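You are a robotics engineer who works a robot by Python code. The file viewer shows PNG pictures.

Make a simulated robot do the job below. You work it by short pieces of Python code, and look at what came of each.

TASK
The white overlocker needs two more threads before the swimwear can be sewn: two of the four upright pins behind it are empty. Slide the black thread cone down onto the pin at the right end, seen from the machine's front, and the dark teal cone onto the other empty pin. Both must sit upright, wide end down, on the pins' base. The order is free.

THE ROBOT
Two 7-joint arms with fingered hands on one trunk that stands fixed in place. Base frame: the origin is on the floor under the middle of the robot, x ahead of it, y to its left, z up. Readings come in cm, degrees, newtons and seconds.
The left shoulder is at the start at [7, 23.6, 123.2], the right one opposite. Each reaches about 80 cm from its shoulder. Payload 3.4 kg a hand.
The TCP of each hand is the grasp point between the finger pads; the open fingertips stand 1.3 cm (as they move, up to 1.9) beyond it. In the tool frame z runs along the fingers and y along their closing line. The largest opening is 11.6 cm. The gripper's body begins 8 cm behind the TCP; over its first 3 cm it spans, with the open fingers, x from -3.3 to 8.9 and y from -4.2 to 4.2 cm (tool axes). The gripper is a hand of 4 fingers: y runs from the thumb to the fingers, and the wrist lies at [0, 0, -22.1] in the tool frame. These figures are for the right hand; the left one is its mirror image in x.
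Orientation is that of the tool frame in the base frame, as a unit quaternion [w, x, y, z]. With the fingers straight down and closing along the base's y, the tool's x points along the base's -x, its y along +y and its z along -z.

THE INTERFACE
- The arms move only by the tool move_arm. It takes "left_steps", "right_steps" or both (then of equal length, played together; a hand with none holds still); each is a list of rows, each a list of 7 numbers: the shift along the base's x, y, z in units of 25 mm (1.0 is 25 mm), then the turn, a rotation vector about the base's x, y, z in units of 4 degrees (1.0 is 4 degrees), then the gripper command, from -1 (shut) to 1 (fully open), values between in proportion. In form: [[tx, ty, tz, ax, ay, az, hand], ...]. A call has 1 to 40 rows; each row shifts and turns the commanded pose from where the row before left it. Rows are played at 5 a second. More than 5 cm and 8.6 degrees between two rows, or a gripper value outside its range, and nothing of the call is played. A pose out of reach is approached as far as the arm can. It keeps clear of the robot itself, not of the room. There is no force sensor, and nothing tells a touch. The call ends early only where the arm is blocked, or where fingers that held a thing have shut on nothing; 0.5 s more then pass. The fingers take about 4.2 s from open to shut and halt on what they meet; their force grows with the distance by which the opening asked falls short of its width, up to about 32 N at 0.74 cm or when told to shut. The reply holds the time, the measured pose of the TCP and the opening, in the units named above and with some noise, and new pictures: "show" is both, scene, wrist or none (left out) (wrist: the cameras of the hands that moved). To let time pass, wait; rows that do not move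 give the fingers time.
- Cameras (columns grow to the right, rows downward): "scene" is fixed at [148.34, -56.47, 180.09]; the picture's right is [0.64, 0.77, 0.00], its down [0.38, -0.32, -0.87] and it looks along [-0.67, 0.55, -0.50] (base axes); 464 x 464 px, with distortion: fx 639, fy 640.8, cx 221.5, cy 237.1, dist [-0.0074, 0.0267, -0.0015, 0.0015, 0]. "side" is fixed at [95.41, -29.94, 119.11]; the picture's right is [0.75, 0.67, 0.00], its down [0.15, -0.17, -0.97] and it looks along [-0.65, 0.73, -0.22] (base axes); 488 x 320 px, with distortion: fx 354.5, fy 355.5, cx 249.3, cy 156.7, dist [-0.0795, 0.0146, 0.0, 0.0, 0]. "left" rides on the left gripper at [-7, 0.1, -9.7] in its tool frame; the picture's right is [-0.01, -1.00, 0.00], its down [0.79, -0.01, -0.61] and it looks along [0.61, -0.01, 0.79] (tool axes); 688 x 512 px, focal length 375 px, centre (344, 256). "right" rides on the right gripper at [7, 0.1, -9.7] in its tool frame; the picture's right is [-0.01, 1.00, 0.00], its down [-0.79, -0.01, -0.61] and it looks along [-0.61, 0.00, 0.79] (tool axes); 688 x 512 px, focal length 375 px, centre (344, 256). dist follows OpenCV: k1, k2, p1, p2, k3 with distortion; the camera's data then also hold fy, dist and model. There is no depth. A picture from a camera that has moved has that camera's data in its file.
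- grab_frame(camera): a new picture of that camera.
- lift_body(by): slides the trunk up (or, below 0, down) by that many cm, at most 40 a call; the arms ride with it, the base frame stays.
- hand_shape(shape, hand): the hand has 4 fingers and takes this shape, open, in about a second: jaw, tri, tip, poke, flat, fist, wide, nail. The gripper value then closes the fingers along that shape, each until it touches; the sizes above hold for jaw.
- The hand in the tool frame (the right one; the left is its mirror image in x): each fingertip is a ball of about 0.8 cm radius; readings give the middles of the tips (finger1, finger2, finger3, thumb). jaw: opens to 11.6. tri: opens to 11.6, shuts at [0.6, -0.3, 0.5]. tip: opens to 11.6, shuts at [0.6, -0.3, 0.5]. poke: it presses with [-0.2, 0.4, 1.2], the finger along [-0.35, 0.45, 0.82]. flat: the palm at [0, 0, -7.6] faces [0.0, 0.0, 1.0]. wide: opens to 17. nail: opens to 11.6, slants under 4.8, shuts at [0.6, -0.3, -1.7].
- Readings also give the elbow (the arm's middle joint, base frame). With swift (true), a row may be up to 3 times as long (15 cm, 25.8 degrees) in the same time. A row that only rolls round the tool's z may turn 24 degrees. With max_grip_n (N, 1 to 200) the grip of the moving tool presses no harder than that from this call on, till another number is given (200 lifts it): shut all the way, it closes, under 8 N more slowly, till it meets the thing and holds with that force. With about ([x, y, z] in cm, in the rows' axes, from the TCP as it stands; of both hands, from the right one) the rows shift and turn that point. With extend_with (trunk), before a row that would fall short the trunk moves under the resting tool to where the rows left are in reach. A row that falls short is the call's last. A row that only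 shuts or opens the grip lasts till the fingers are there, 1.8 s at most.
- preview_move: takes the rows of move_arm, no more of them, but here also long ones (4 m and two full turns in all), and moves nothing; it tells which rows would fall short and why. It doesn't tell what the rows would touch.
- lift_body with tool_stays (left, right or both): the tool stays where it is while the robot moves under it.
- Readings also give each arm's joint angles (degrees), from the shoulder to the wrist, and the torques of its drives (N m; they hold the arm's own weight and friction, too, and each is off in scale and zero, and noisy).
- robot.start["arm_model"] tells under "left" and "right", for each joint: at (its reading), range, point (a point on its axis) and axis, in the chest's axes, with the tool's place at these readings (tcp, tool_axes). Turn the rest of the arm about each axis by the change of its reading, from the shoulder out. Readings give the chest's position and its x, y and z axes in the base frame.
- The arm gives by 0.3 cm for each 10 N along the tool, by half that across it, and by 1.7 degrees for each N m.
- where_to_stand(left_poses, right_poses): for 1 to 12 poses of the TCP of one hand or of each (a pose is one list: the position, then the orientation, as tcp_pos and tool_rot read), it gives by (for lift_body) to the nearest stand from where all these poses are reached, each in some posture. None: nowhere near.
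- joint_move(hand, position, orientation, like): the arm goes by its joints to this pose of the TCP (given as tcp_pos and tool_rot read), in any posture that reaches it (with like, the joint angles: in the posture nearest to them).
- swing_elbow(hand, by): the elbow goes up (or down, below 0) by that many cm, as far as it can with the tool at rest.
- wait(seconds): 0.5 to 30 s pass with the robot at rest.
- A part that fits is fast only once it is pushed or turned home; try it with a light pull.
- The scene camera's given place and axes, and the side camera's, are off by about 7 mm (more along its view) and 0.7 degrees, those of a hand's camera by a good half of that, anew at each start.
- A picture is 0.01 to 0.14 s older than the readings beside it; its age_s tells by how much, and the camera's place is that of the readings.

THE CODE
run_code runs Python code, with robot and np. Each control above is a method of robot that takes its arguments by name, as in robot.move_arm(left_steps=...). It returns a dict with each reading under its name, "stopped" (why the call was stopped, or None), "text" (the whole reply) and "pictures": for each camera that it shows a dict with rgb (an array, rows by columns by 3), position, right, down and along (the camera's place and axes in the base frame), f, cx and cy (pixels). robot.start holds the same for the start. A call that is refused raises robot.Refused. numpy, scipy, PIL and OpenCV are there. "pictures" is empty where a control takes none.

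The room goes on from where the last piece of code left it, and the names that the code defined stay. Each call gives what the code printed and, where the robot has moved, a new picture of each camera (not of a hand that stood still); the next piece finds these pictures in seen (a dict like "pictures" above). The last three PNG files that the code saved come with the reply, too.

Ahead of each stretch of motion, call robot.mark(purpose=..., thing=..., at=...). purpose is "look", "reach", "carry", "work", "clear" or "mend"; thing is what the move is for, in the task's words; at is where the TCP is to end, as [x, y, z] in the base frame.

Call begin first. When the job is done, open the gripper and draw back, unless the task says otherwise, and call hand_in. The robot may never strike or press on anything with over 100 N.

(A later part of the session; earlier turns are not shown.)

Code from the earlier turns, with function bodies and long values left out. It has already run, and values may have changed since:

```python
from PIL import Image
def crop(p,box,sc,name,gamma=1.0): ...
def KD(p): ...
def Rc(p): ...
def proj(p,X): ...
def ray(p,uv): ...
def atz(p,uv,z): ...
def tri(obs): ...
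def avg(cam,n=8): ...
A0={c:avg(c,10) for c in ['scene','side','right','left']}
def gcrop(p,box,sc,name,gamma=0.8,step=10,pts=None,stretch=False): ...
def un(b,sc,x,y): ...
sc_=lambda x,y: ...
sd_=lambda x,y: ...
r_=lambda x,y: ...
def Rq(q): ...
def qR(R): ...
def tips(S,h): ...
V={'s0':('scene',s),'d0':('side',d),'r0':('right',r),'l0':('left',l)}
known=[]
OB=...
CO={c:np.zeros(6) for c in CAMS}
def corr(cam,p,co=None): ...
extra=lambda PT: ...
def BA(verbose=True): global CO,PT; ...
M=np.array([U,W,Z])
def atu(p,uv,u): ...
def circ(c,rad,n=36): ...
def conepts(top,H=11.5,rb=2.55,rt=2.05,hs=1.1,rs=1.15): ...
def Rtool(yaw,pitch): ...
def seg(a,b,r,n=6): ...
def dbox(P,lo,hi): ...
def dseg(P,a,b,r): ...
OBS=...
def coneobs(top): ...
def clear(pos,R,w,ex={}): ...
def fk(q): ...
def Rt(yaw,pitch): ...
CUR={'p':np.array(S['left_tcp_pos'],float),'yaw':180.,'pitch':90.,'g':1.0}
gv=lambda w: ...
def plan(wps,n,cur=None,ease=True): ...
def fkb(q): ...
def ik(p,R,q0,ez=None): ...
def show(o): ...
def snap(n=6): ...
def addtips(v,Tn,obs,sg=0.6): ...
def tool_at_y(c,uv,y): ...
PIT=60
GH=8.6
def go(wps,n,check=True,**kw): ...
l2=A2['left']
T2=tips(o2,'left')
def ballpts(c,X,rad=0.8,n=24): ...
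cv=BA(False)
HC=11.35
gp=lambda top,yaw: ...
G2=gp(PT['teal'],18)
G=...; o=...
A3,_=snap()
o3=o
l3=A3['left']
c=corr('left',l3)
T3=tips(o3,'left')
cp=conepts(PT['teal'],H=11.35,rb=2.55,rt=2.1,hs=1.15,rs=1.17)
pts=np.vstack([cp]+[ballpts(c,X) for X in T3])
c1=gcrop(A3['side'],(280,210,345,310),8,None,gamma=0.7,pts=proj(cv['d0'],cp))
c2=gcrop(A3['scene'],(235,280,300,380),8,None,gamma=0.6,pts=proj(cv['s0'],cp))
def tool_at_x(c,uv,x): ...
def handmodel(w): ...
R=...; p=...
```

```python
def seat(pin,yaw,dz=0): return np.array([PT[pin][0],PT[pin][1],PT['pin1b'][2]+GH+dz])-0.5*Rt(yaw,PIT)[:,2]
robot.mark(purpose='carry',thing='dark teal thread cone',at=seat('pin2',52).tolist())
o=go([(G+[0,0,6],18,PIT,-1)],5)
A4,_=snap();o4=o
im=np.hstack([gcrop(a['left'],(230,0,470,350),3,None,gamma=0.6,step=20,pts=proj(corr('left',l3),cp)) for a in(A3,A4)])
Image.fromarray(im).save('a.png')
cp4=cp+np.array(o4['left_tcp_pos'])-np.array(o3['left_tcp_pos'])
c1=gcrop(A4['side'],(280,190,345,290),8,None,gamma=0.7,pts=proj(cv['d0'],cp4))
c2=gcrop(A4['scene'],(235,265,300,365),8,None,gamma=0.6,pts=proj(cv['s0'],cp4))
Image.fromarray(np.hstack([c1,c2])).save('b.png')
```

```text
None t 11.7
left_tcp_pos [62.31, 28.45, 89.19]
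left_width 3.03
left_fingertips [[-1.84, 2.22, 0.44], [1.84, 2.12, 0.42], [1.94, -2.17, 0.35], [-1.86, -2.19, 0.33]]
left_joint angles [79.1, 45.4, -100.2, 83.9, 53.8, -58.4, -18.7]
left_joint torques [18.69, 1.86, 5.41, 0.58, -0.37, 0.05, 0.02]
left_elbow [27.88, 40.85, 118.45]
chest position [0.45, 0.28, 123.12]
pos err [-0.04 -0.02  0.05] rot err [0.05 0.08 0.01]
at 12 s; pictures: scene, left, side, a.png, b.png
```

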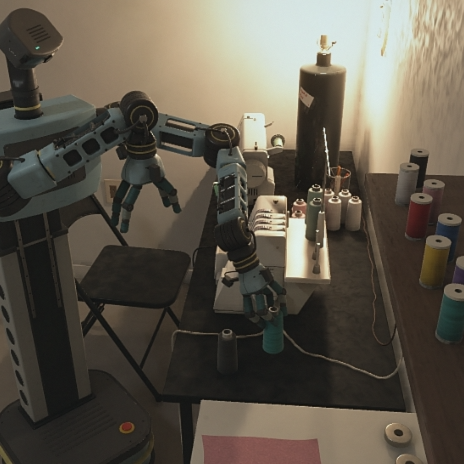

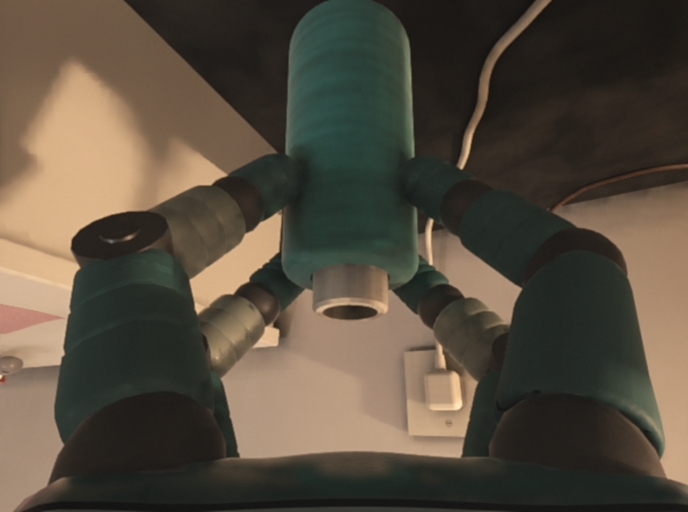

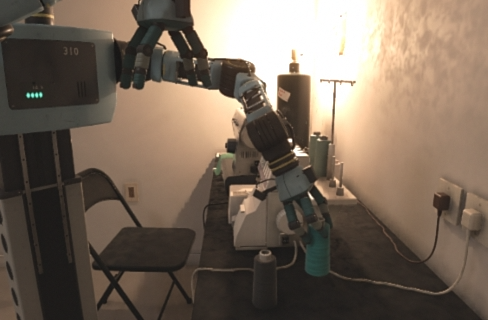

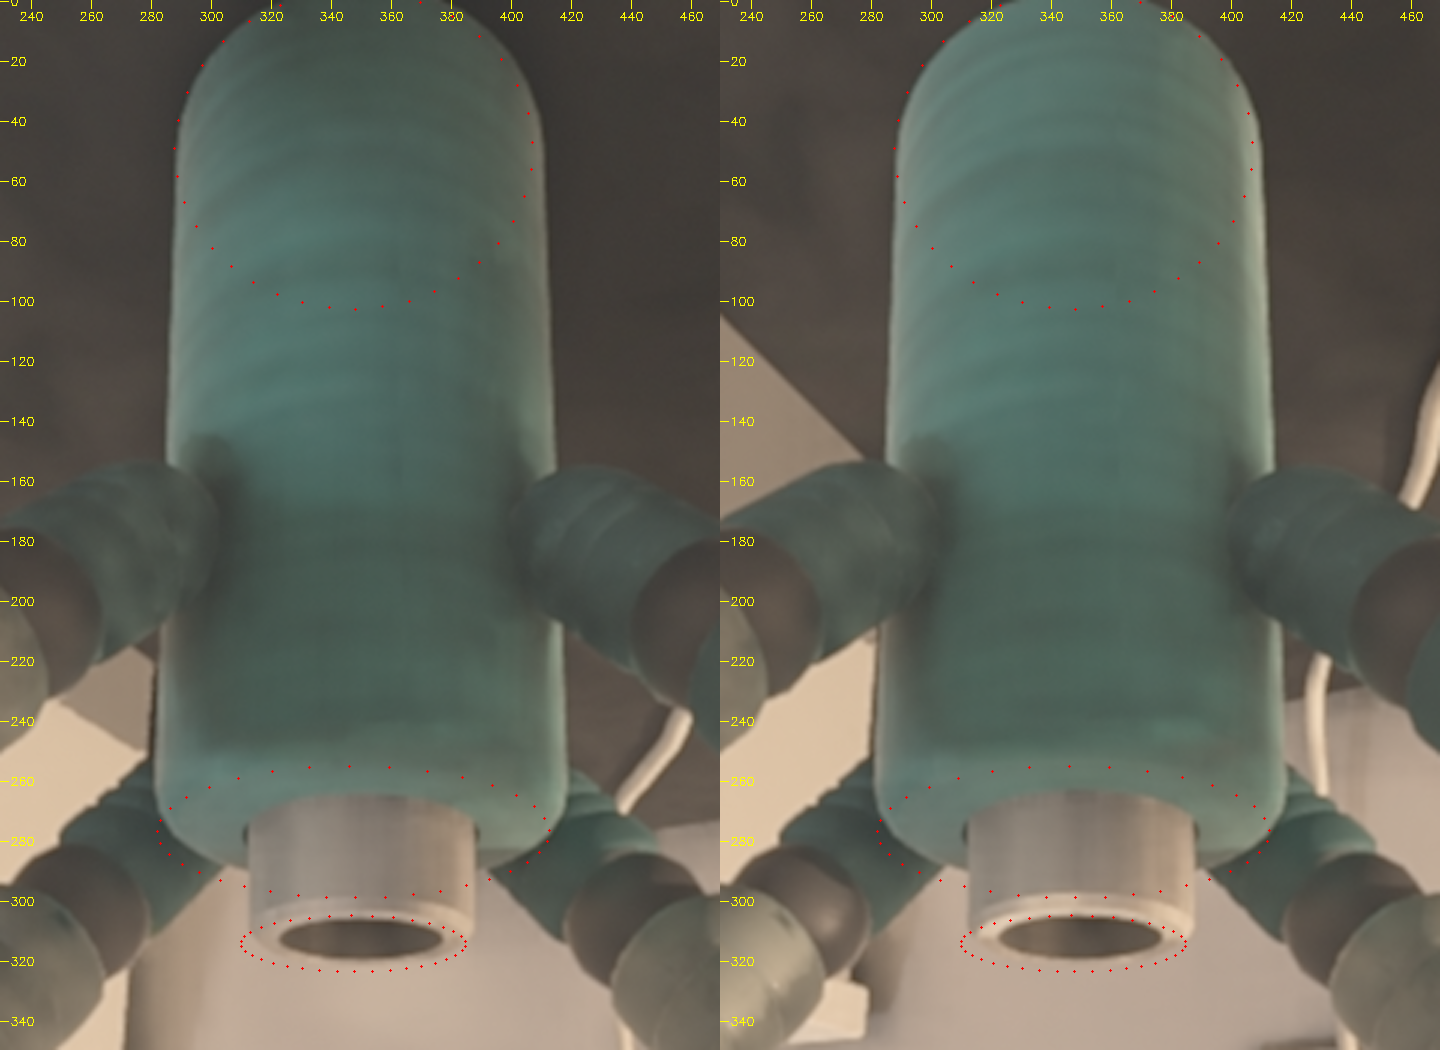

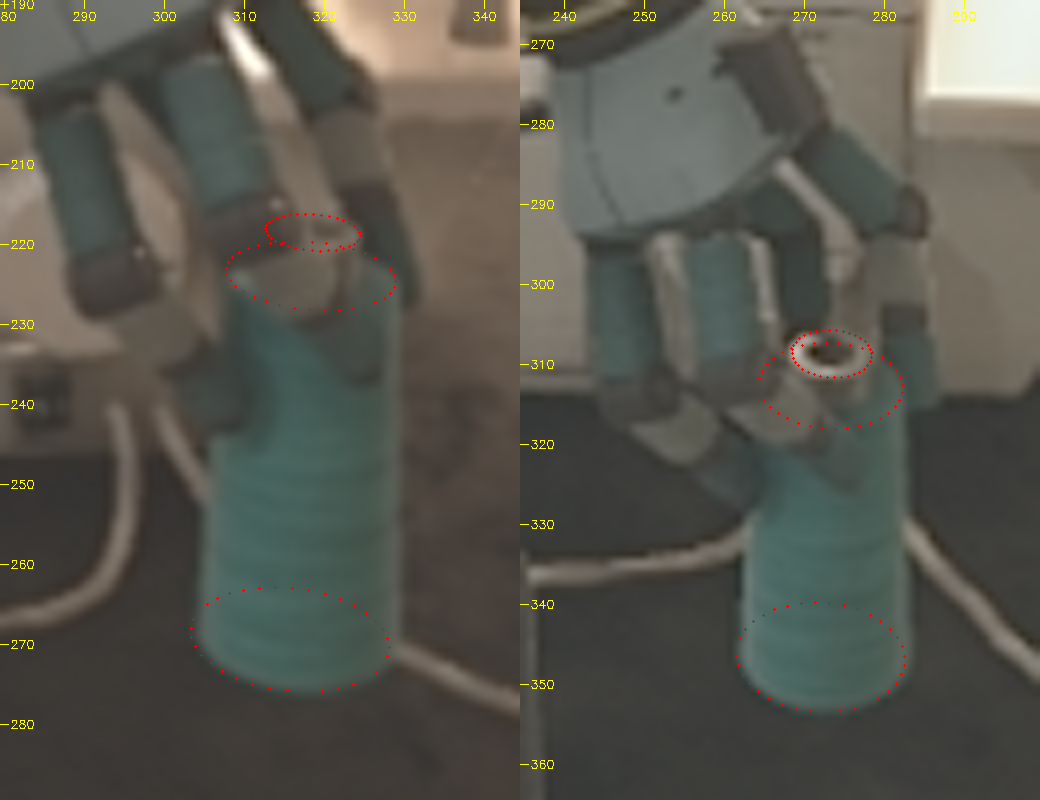

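```python
def tcp_for(u,w,zb,yaw): return M.T@np.array([u,w,zb+GH])-0.5*Rt(yaw,PIT)[:,2]
wps=[(tcp_for(20,66.5,92,28),28,PIT,-1),(tcp_for(11,71.5,98.7,44),44,PIT,-1),(tcp_for(0.7,73.5,99.2,52),52,PIT,-1)]
def chk(wps,n,ex={}):
    rows,Q=plan(wps,n)
    for q in Q:
        R=Rt(q[3],q[4]); b=q[:3]+0.5*R[:,2]-[0,0,GH]
        Pc=np.vstack([circ(b,r_) for r_ in(0.8,1.7,2.55)]+[circ(b+[0,0,h],2.4) for h in(2,4,6,8,10)])@M.T
        pins={n:(lambda P,n=n:dseg(P,M@PT[n]-[0,0,.35],M@PT[n+'b'],.35)) for n in('pin1','pin2')}
        print(M@b,round(q[3]),clear(q[:3],R,3.1,ex)[0],min((round(f(Pc).min(),1),k) for k,f in {**OBS,**pins,**ex}.items()))
chk(wps,16)
o=go(wps,16)
```

```text
[24.29 64.36 80.1 ] 18 ('fing-plate', 9.9) (np.float64(6.1), 'table')
[24.13 64.42 81.12] 19 ('fing-plate', 10.0) (np.float64(7.1), 'table')
[23.72 64.61 83.09] 20 ('fing-plate', 10.4) (np.float64(9.1), 'table')
[22.97 64.97 85.75] 22 ('fing-mach', 11.2) (np.float64(11.7), 'table')
[22.06 65.43 88.17] 24 ('fing-mach', 10.3) (np.float64(12.0), 'plate')
[21.02 65.97 90.32] 26 ('fing-mach', 9.5) (np.float64(11.0), 'plate')
[19.89 66.56 92.16] 28 ('fing-mach', 8.9) (np.float64(10.3), 'plate')
[18.53 67.34 93.9 ] 31 ('fing-mach', 8.5) (np.float64(9.7), 'plate')
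[16.88 68.33 95.59] 34 ('fing-mach', 8.4) (np.float64(9.3), 'plate')
[15.02 69.43 97.06] 38 ('fing-mach', 8.1) (np.float64(8.4), 'mach')
[13.04 70.53 98.15] 41 ('fing-bar', 6.5) (np.float64(6.9), 'mach')
[11.01 71.49 98.7 ] 44 ('fing-bar', 5.3) (np.float64(5.0), 'pin1')
[ 8.83 72.24 98.9 ] 46 ('box-bar', 4.5) (np.float64(2.9), 'pin1')
[ 6.36 72.78 99.06] 48 ('box-bar', 3.6) (np.float64(1.3), 'pin1')
[ 3.68 73.18 99.16] 50 ('box-bar', 3.1) (np.float64(1.3), 'pin1')
[ 1.71 73.4  99.2 ] 51 ('box-bar', 2.9) (np.float64(1.4), 'pin1')
[ 0.7 73.5 99.2] 52 ('box-bar', 2.8) (np.float64(1.7), 'pin2')
None t 15.3
left_tcp_pos [52.16, 51.47, 108.21]
left_width 3.03
left_fingertips [[-1.84, 2.22, 0.44], [1.84, 2.12, 0.42], [1.94, -2.17, 0.35], [-1.86, -2.19, 0.33]]
left_joint angles [96.1, 77.4, -89.4, 96.4, 63.7, -86.4, -19.4]
left_joint torques [12.12, -1.55, 5.62, -0.46, -0.56, 0.06, 0.02]
left_elbow [15.48, 49.58, 124.28]
chest position [0.33, 0.18, 123.29]
pos err [ 0.03  0.01 -0.02] rot err [-0.14  0.13  0.07]
at 15 s; pictures: scene, left, side
```

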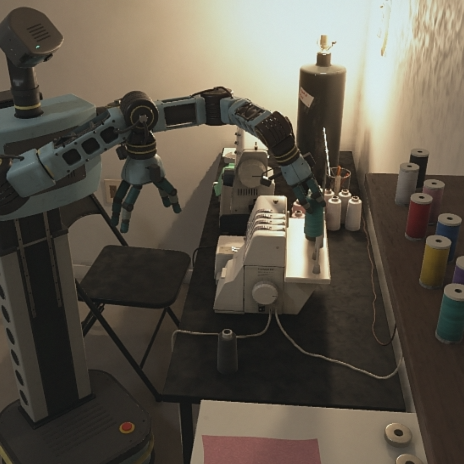

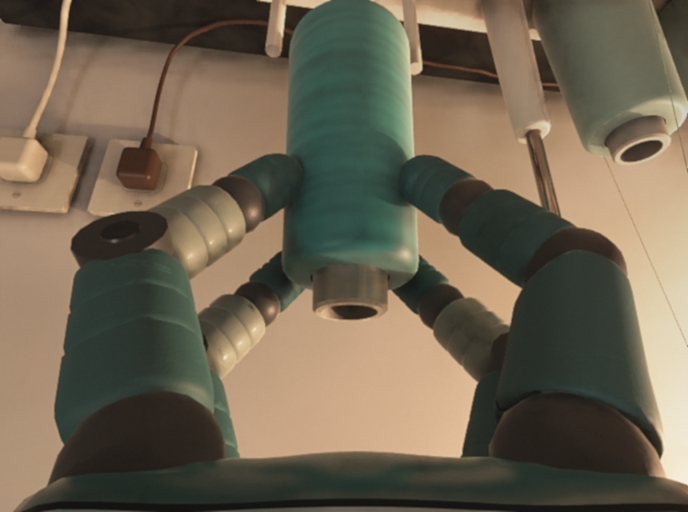

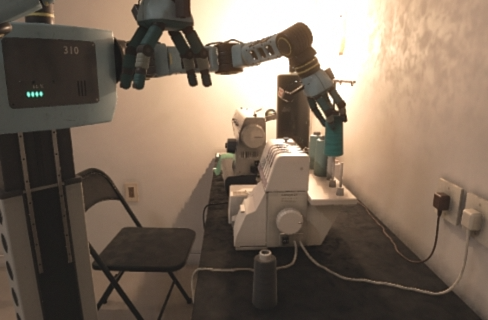

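```python
A5,_=snap();o5=o
l5=A5['left'];c=corr('left',l5)
def nominal_top(o):
    R=Rq(o['left_tool_rot']);R3=Rq(o3['left_tool_rot'])
    return np.array(o['left_tcp_pos'])+R@R3.T@(PT['teal']-np.array(o3['left_tcp_pos']))
top=nominal_top(o5);print(M@top)
cp5=conepts(top,H=11.35,rb=2.55,rt=2.1,hs=1.2,rs=1.17)
nm=['pin1','pin2','cone3','post']
print(proj(c,[PT[n] for n in nm]))
allp=np.vstack([cp5]+[PT[n] for n in nm])
gcrop(l5,(250,0,450,130),7,'a.png',gamma=0.8,pts=proj(c,allp))
c1=gcrop(A5['side'],(295,60,365,200),9,None,gamma=0.8,pts=proj(cv['d0'],allp))
c2=gcrop(A5['scene'],(275,140,345,280),9,None,gamma=0.7,pts=proj(cv['s0'],allp))
Image.fromarray(np.hstack([c1,c2])).save('b.png')
gcrop(l5,(260,90,688,340),3,'c.png',gamma=0.8,pts=proj(c,allp),step=20)
```

```text
[  0.68  73.53 110.45]
[[269.93  52.11]
 [411.59  69.34]
 [637.56 151.47]
 [529.41 133.57]]
at 15 s; pictures: a.png, b.png, c.png
```

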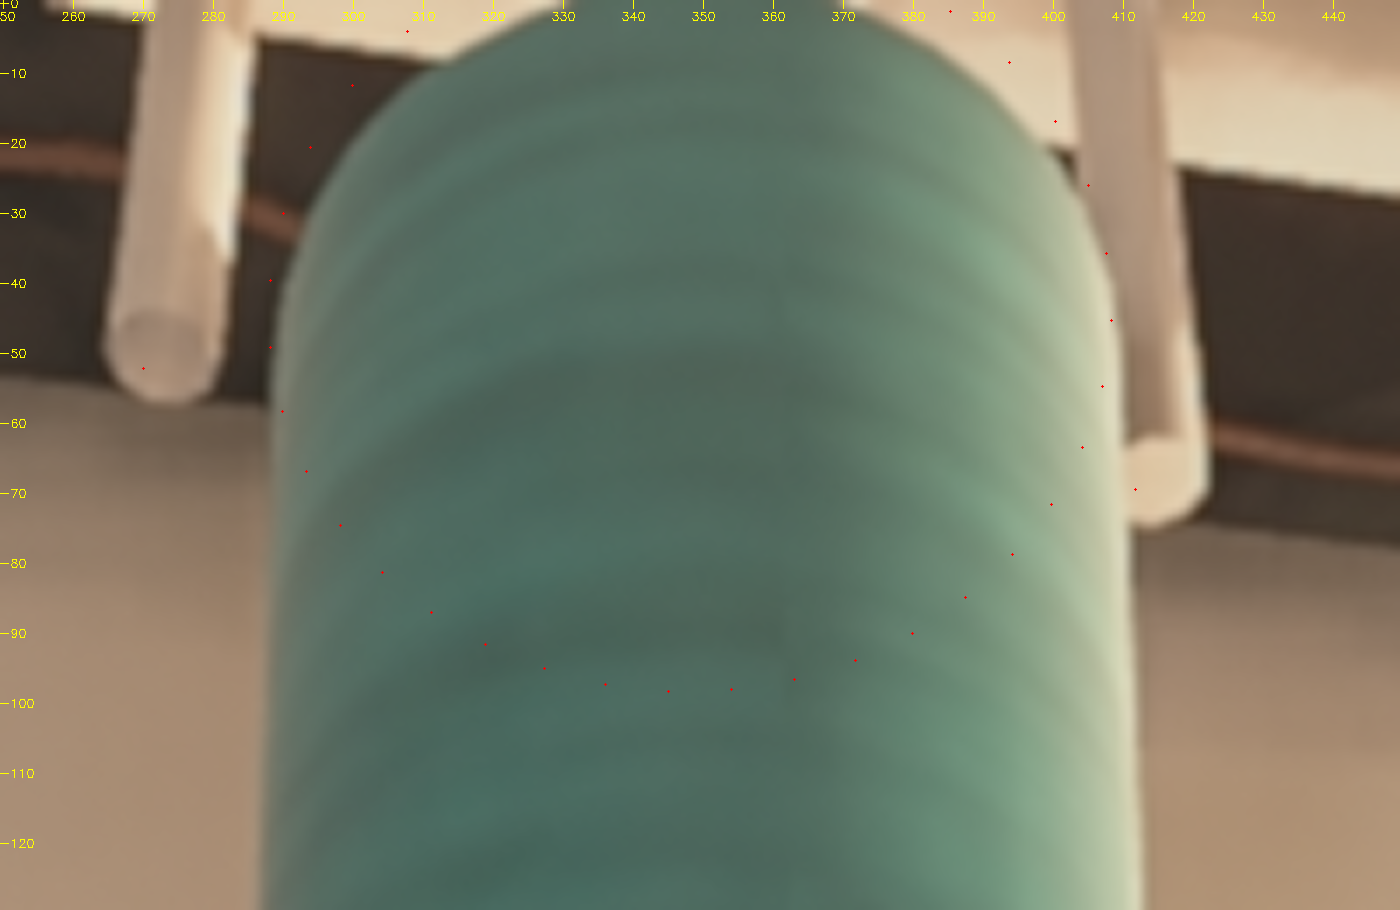

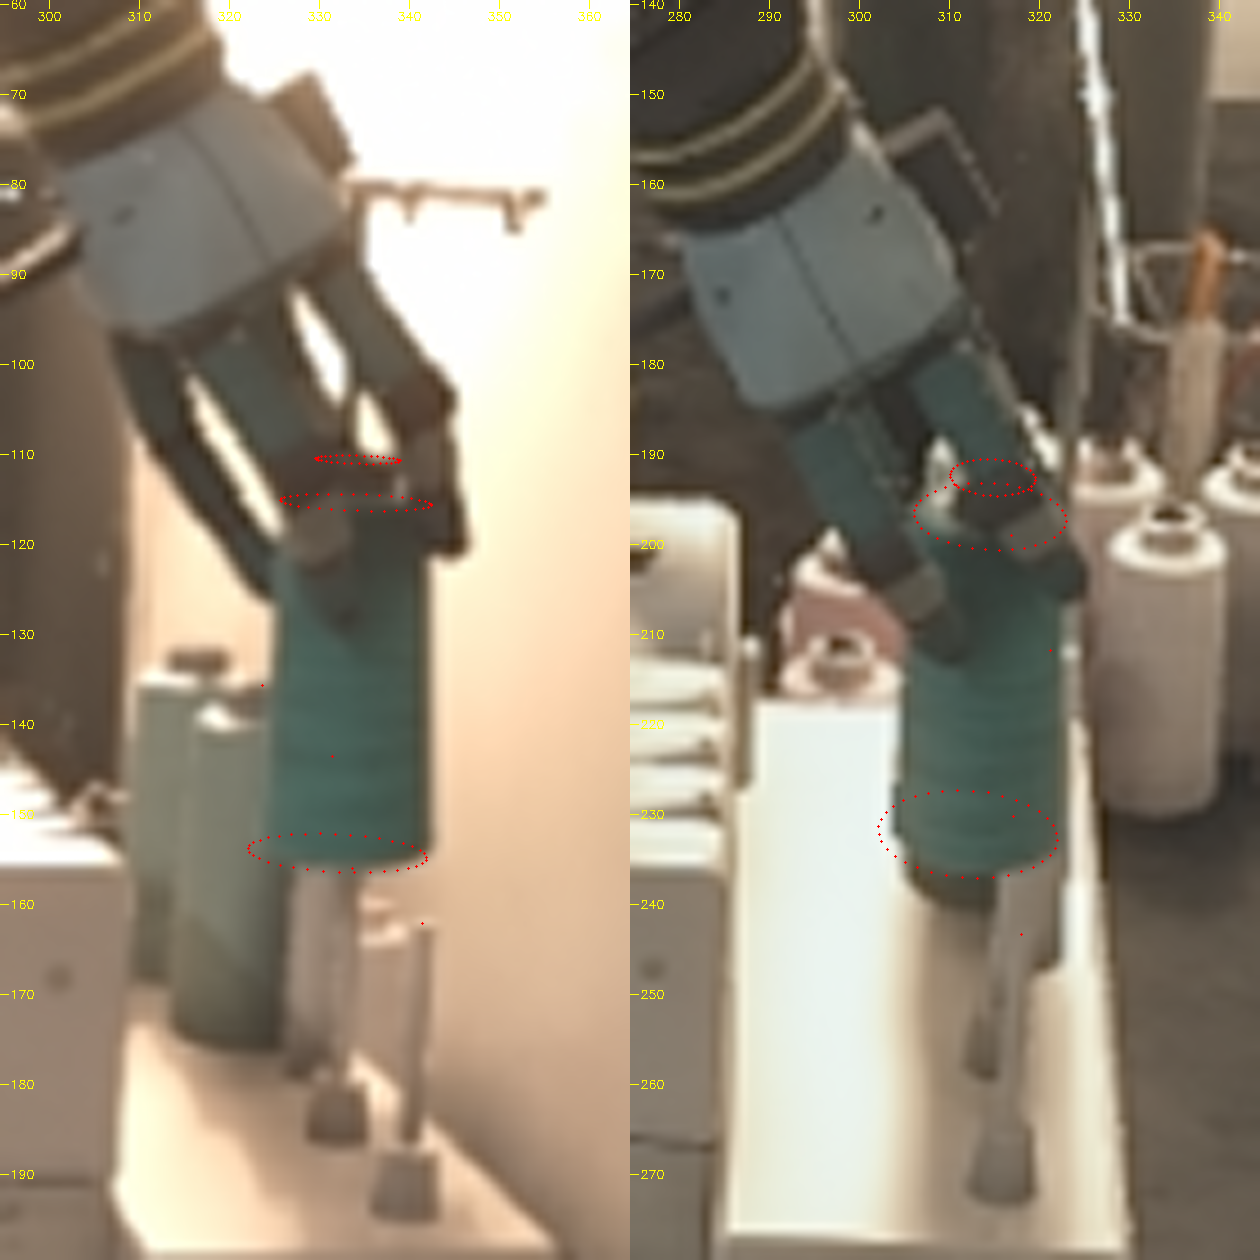

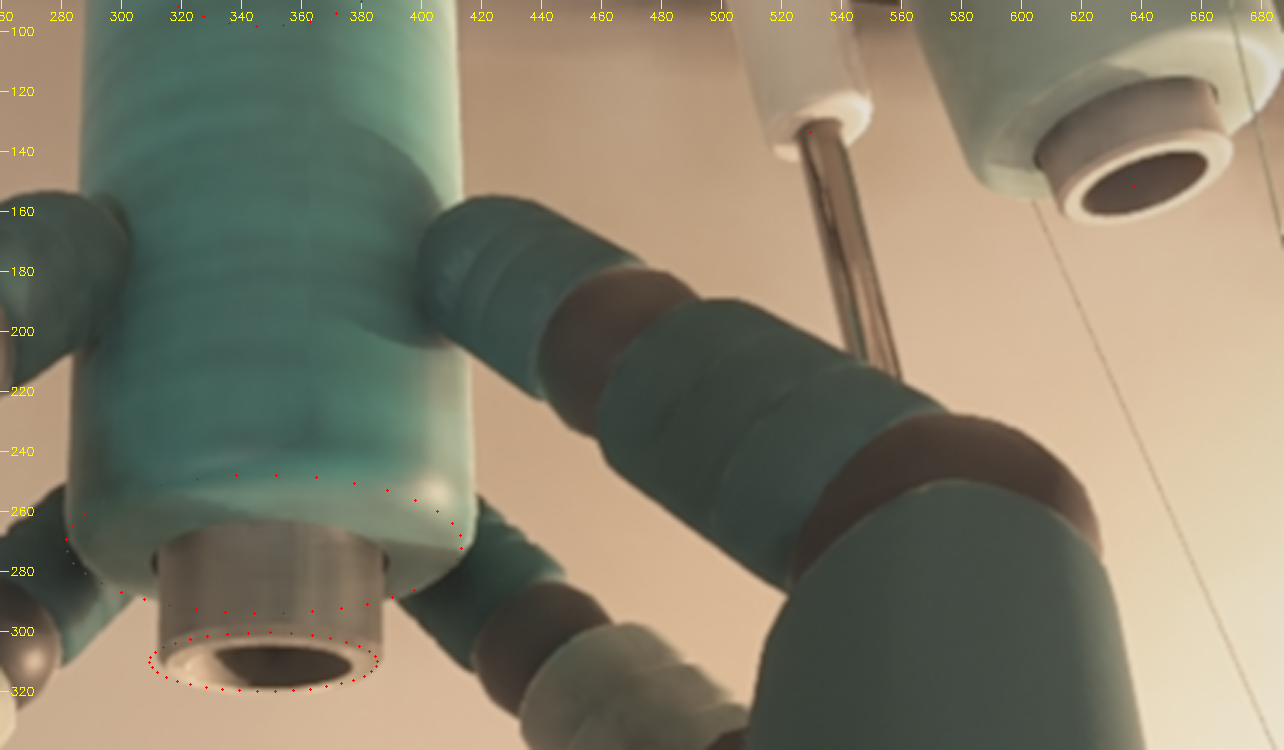

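```python
def tcp_for(u,w,zb,yaw,pit=PIT): return M.T@np.array([u,w,zb+GH])-0.5*Rt(yaw,pit)[:,2]
UT,WT,PTL=-2.76,74.98,61.5
o=go([(tcp_for(-2.0,74.6,98.9,52,61.2),52,61.2,-1),(tcp_for(UT,WT,98.35,52,PTL),52,PTL,-1)],6)
A6,_=snap();o6=o
def overlay(A,u,w,zb,name='b.png'):
    top=M.T@np.array([u,w,zb+11.35])
    cp_=conepts(top,H=11.35,rb=2.5,rt=2.1,hs=1.2,rs=1.17)
    allp=np.vstack([cp_,PT['pin1'],PT['pin2']])
    c1=gcrop(A['side'],(280,65,360,205),8,None,gamma=0.8,pts=proj(cv['d0'],allp))
    c2=gcrop(A['scene'],(262,145,342,285),8,None,gamma=0.7,pts=proj(cv['s0'],allp))
    Image.fromarray(np.hstack([c1,c2])).save(name)
    gcrop(A['left'],(170,0,530,340),3,'a.png',gamma=0.8,pts=proj(corr('left',A['left']),allp),step=20)
overlay(A6,-2.8,75.05,98.35)
```

```text
None t 16.9
left_tcp_pos [50.73, 55.13, 107.37]
left_width 2.96
left_fingertips [[-1.84, 2.22, 0.44], [1.84, 2.12, 0.42], [1.94, -2.17, 0.35], [-1.77, -2.31, 0.36]]
left_joint angles [94.8, 81.5, -88.9, 94.3, 64.9, -83.5, -24.9]
left_joint torques [11.11, -0.67, 5.48, -0.27, -0.51, 0.21, 0.02]
left_elbow [13.68, 49.97, 123.97]
chest position [0.32, 0.19, 123.29]
pos err [ 0.    0.17 -0.02] rot err [0.24 0.02 0.06]
at 17 s; pictures: scene, left, side, b.png, a.png
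```

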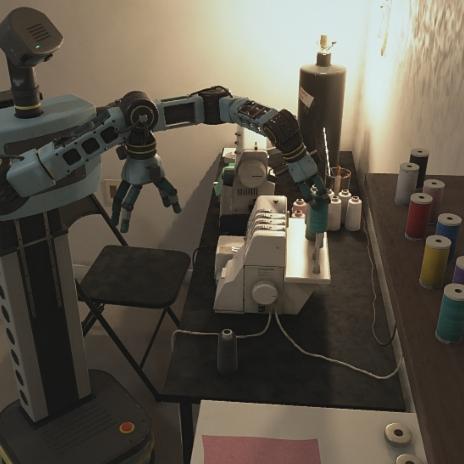

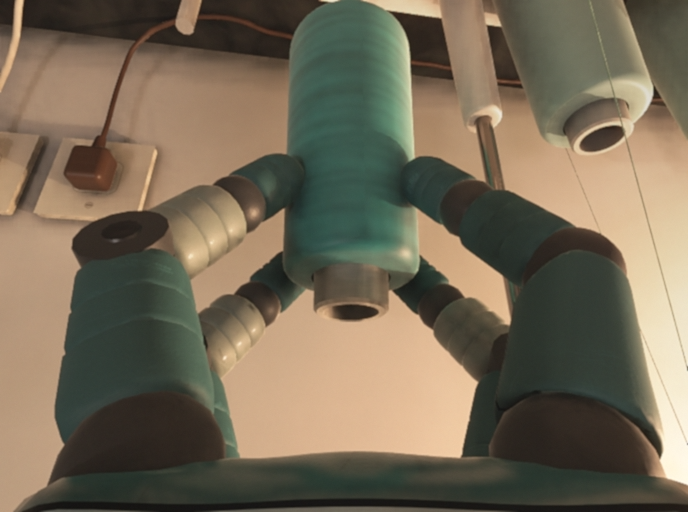

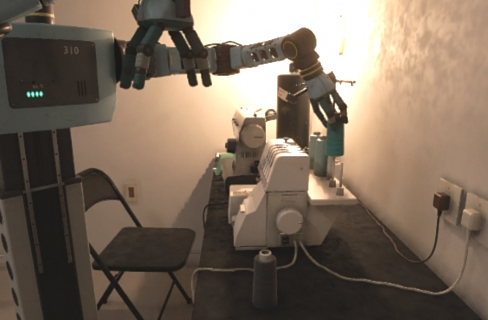

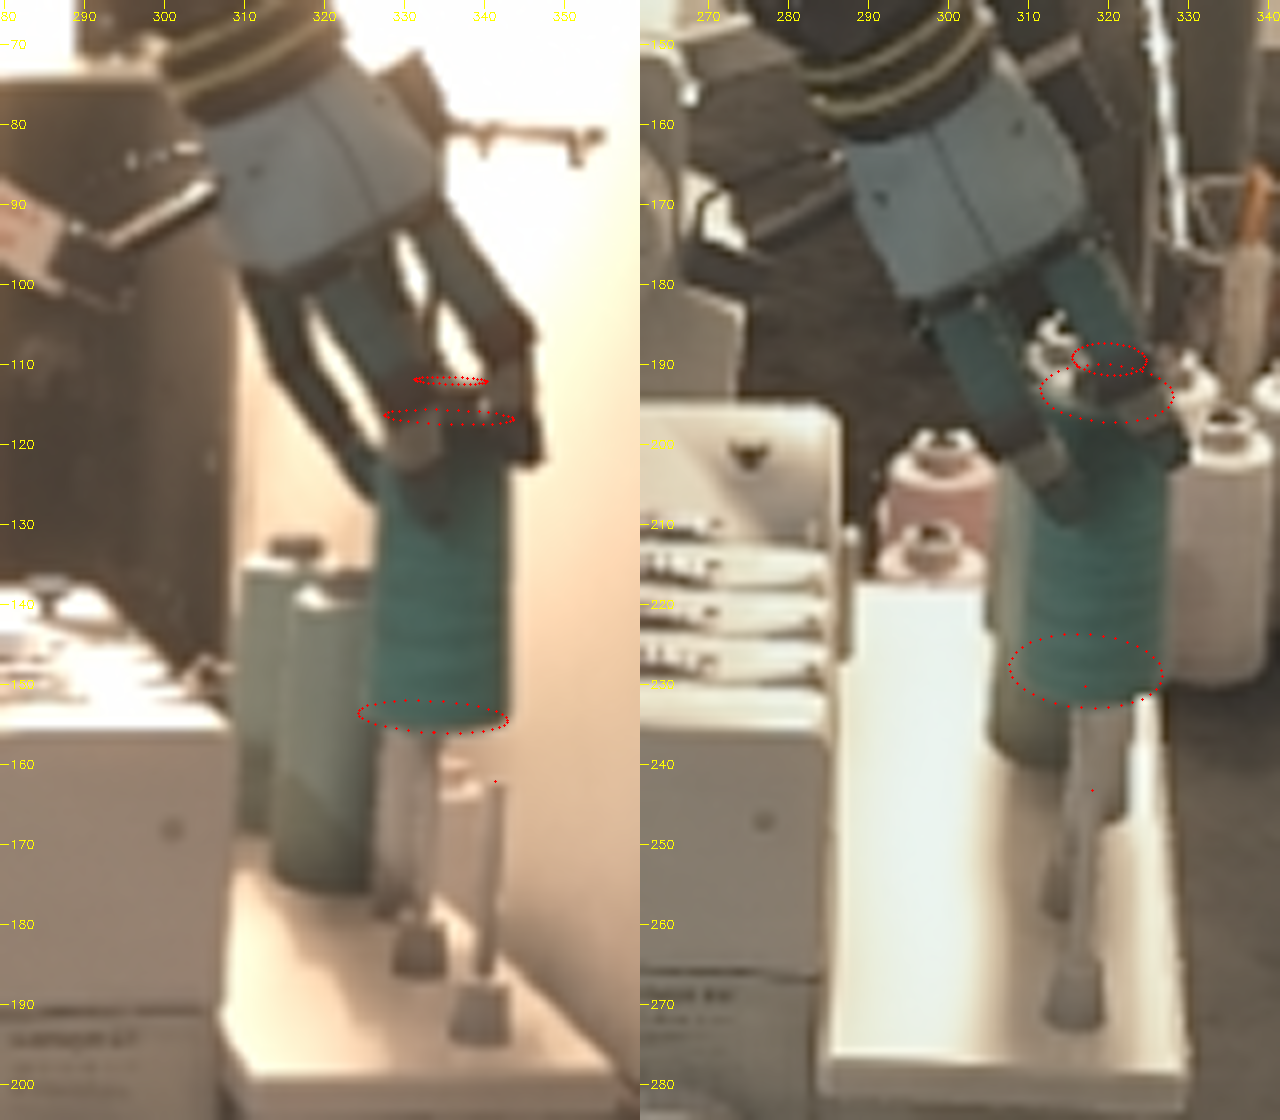

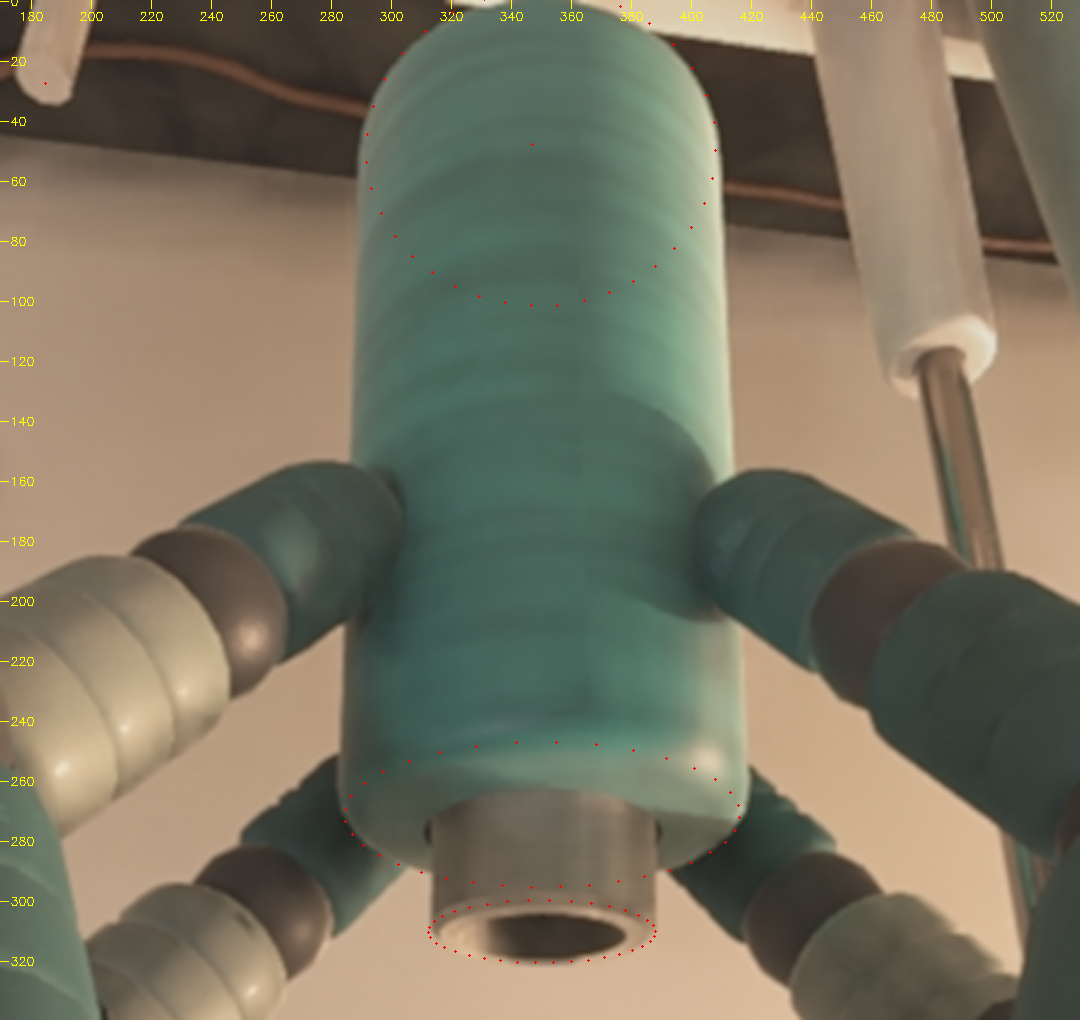

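```python
UT,WT,PTL=-2.73,74.93,62.0
robot.mark(purpose='carry',thing='dark teal thread cone',at=tcp_for(UT,WT,89.25,52,PTL).tolist())
o=go([(tcp_for(UT,WT,97.6,52,PTL),52,PTL,-1),(tcp_for(UT,WT+0.05,90.3,52,62.3),52,62.3,-1)],12)
A7,_=snap();o7=o
overlay(A7,-2.8,75.05,90.3)
ims=[]
for H in(11.35,12.15):
    cp_=conepts(PT['cone3'],H=H,rb=2.5,rt=2.1,hs=1.2,rs=1.17)
    ims.append(gcrop(A0['side'],(300,125,350,200),10,None,pts=proj(cv['d0'],cp_)))
Image.fromarray(np.hstack(ims)).save('c.png')
```

```text
None t 19.8
left_tcp_pos [50.7, 54.98, 99.25]
left_width 2.96
left_fingertips [[-1.84, 2.22, 0.44], [1.84, 2.12, 0.42], [1.94, -2.17, 0.35], [-1.82, -2.32, 0.53]]
left_joint angles [85.9, 81.2, -92.5, 93.5, 62.8, -72.4, -19.9]
left_joint torques [11.13, 1.79, 5.57, 0.3, -0.46, 0.17, 0.04]
left_elbow [14.14, 50.09, 122.45]
chest position [0.33, 0.19, 123.29]
pos err [-0.05  0.04 -0.09] rot err [-0.13 -0.06  0.15]
at 20 s; pictures: scene, left, side, b.png, a.png, c.png
```

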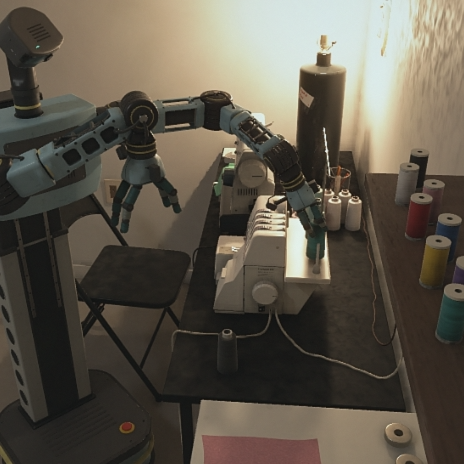

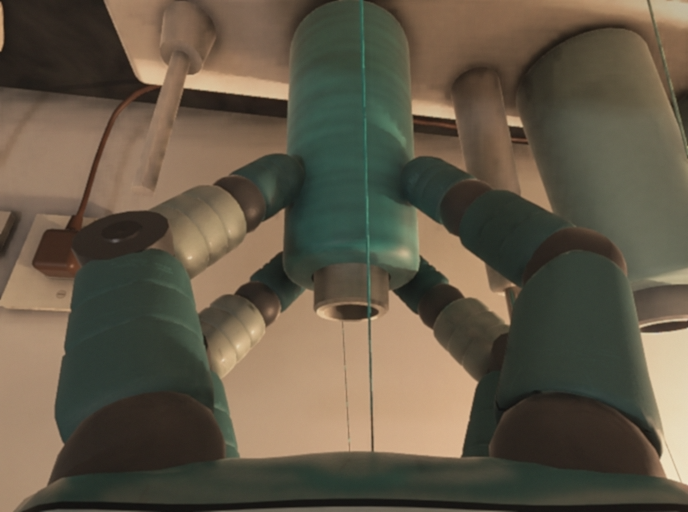

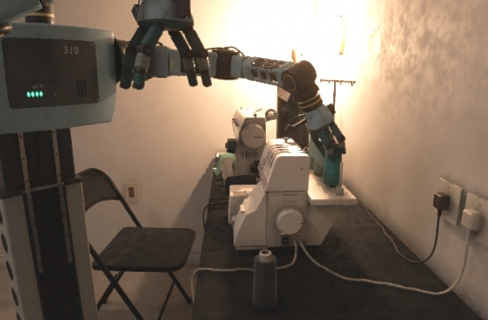

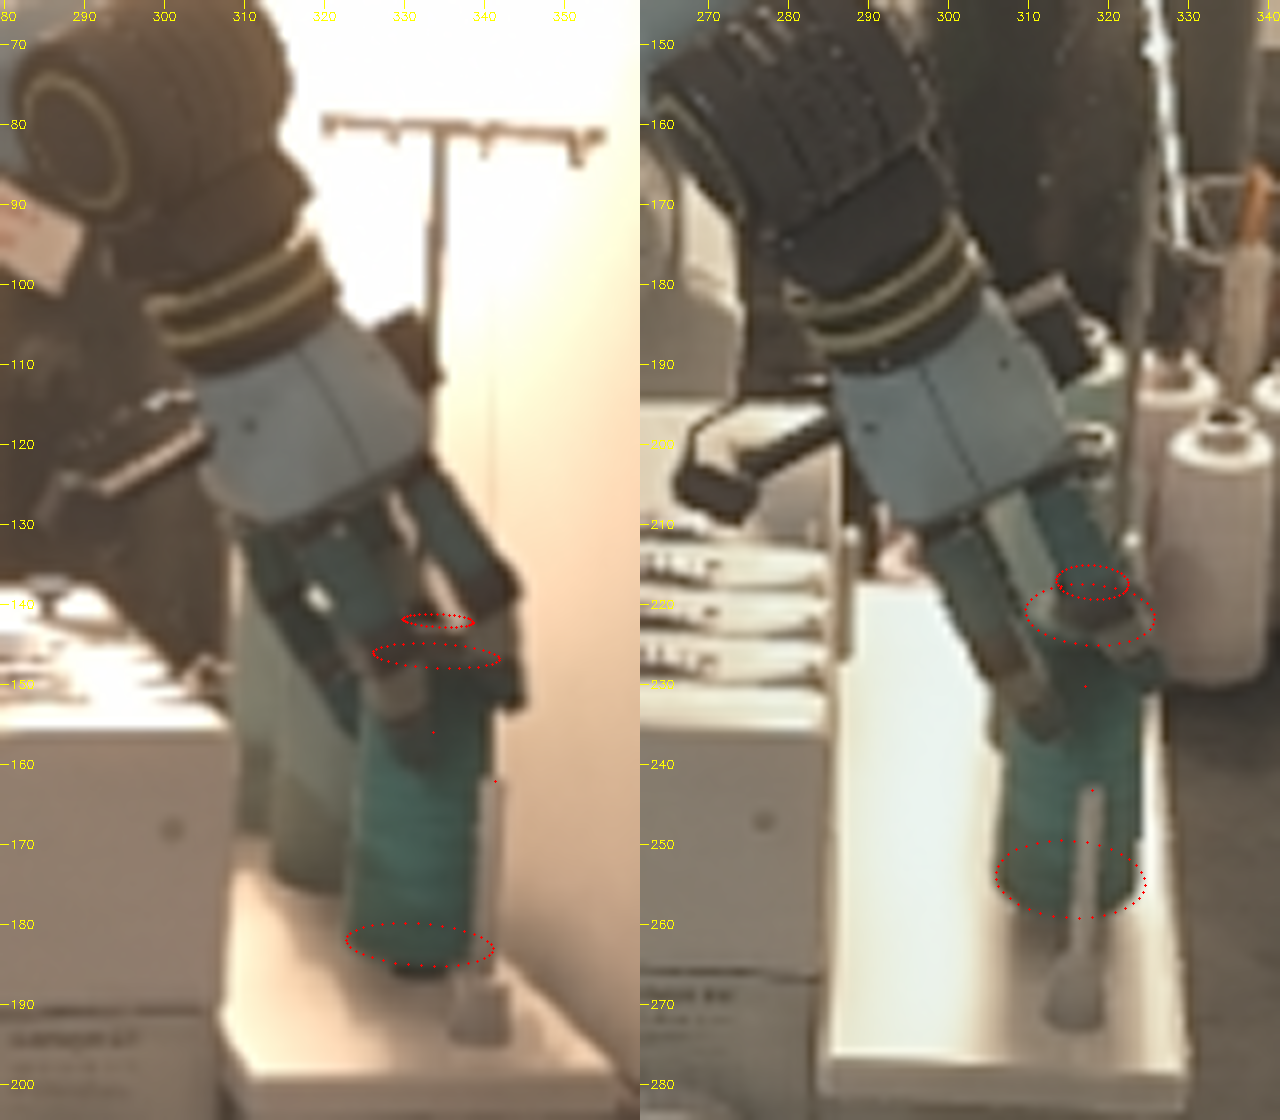

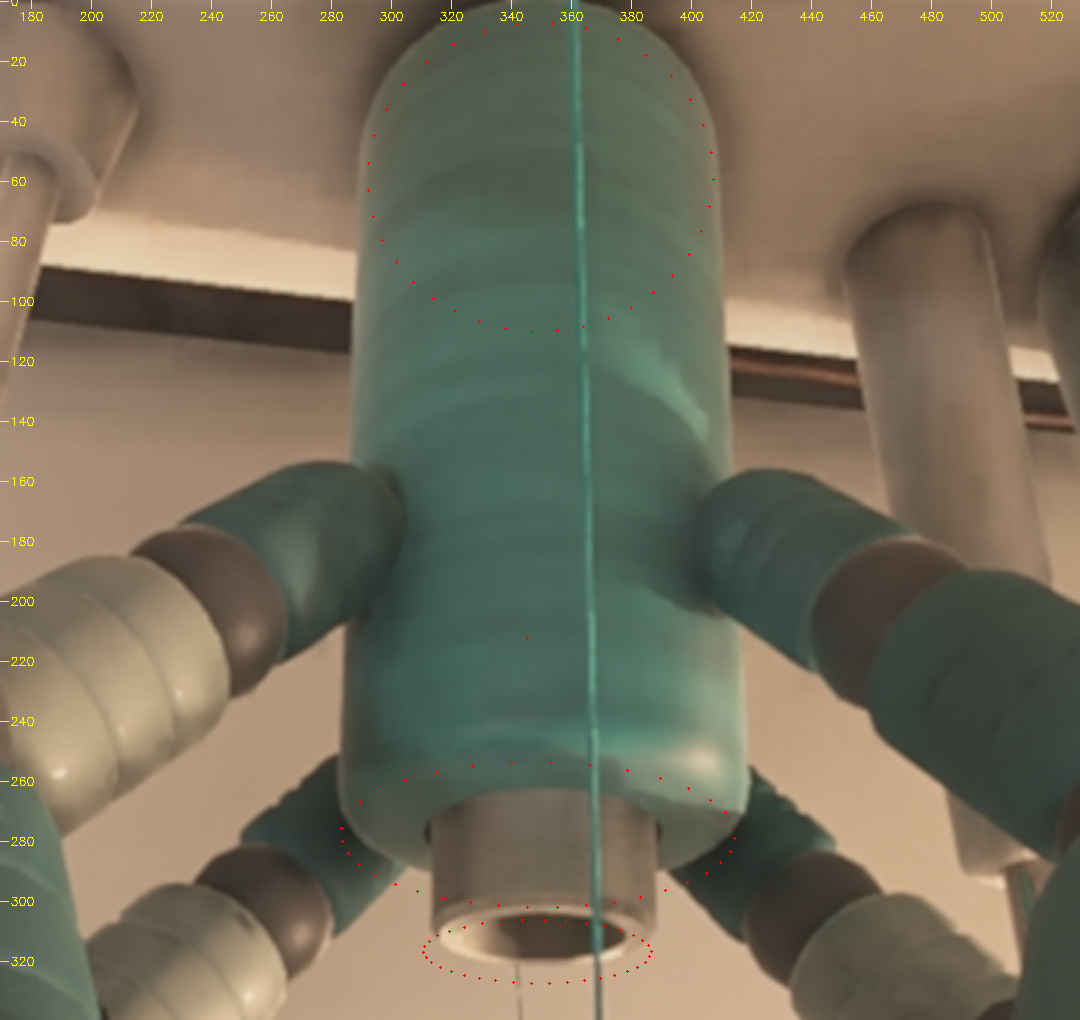

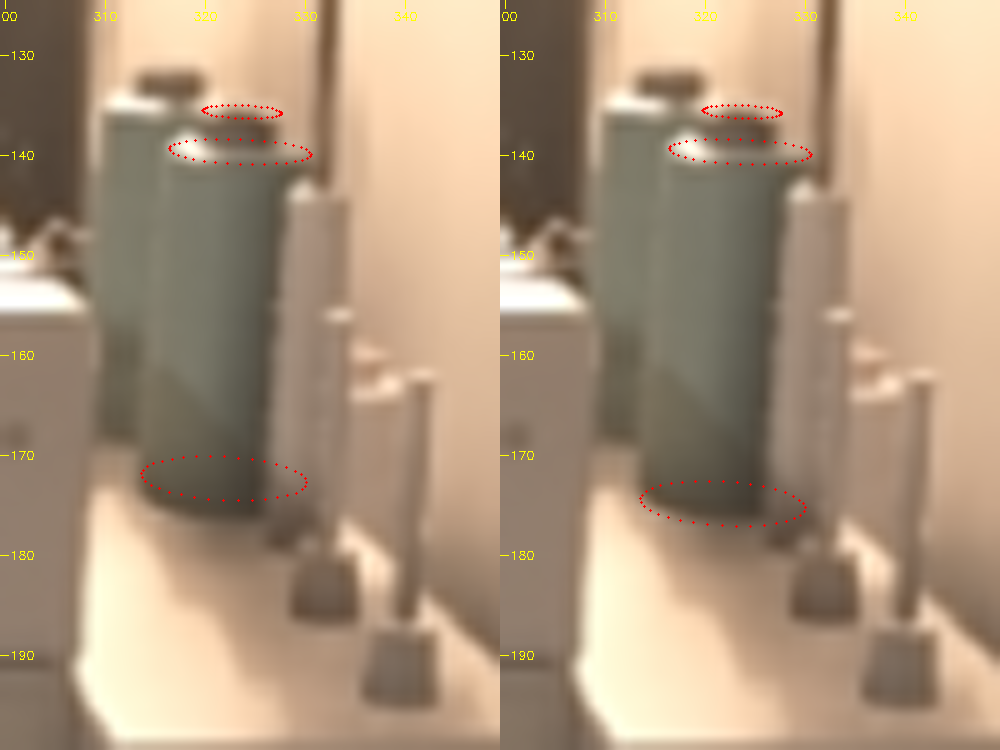

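```python
pS=tcp_for(UT-0.04,WT+0.13,89.25,52,62.3)
rows,Q=plan([(pS,52,62.3,-1)],3)
o=robot.move_arm(left_steps=rows);CUR.update(p=pS.copy());show(o)
robot.mark(purpose='clear',thing='dark teal thread cone',at=tcp_for(-1.5,72,96,50,61).tolist())
o=robot.move_arm(left_steps=[[0,0,0,0,0,0,gv(4.6)]]);CUR['g']=gv(4.6);show(o)
A8,_=snap();o8=o
overlay(A8,-2.8,75.05,89.29)
```

```text
None t 20.7
left_tcp_pos [50.89, 54.96, 98.55]
left_width 2.98
left_fingertips [[-1.84, 2.22, 0.44], [1.84, 2.12, 0.42], [1.94, -2.17, 0.35], [-1.72, -2.33, 0.41]]
left_joint angles [84.9, 80.9, -92.8, 92.8, 62.4, -71.0, -19.6]
left_joint torques [7.41, 1.19, 3.53, -0.53, 0.1, -0.16, 0.03]
left_elbow [14.22, 50.23, 122.74]
chest position [0.27, 0.09, 123.32]
pos err [ 0.11 -0.07  0.26] rot err [-0.11 -0.3  -0.  ]
None t 21.8
left_tcp_pos [50.77, 54.99, 98.28]
left_width 4.63
left_fingertips [[-2.01, 3.13, 0.49], [1.95, 3.07, 0.37], [1.89, -3.04, 0.4], [-1.84, -3.15, 0.46]]
left_joint angles [84.8, 80.9, -92.9, 92.8, 62.4, -70.9, -19.5]
left_joint torques [11.39, 0.97, 5.27, -0.46, -0.35, 0.13, 0.02]
left_elbow [14.22, 50.23, 122.74]
chest position [0.33, 0.24, 123.24]
pos err [-0.01 -0.04 -0.01] rot err [ 0.05 -0.1   0.06]
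at 22 s; pictures: scene, left, side, b.png, a.png
```

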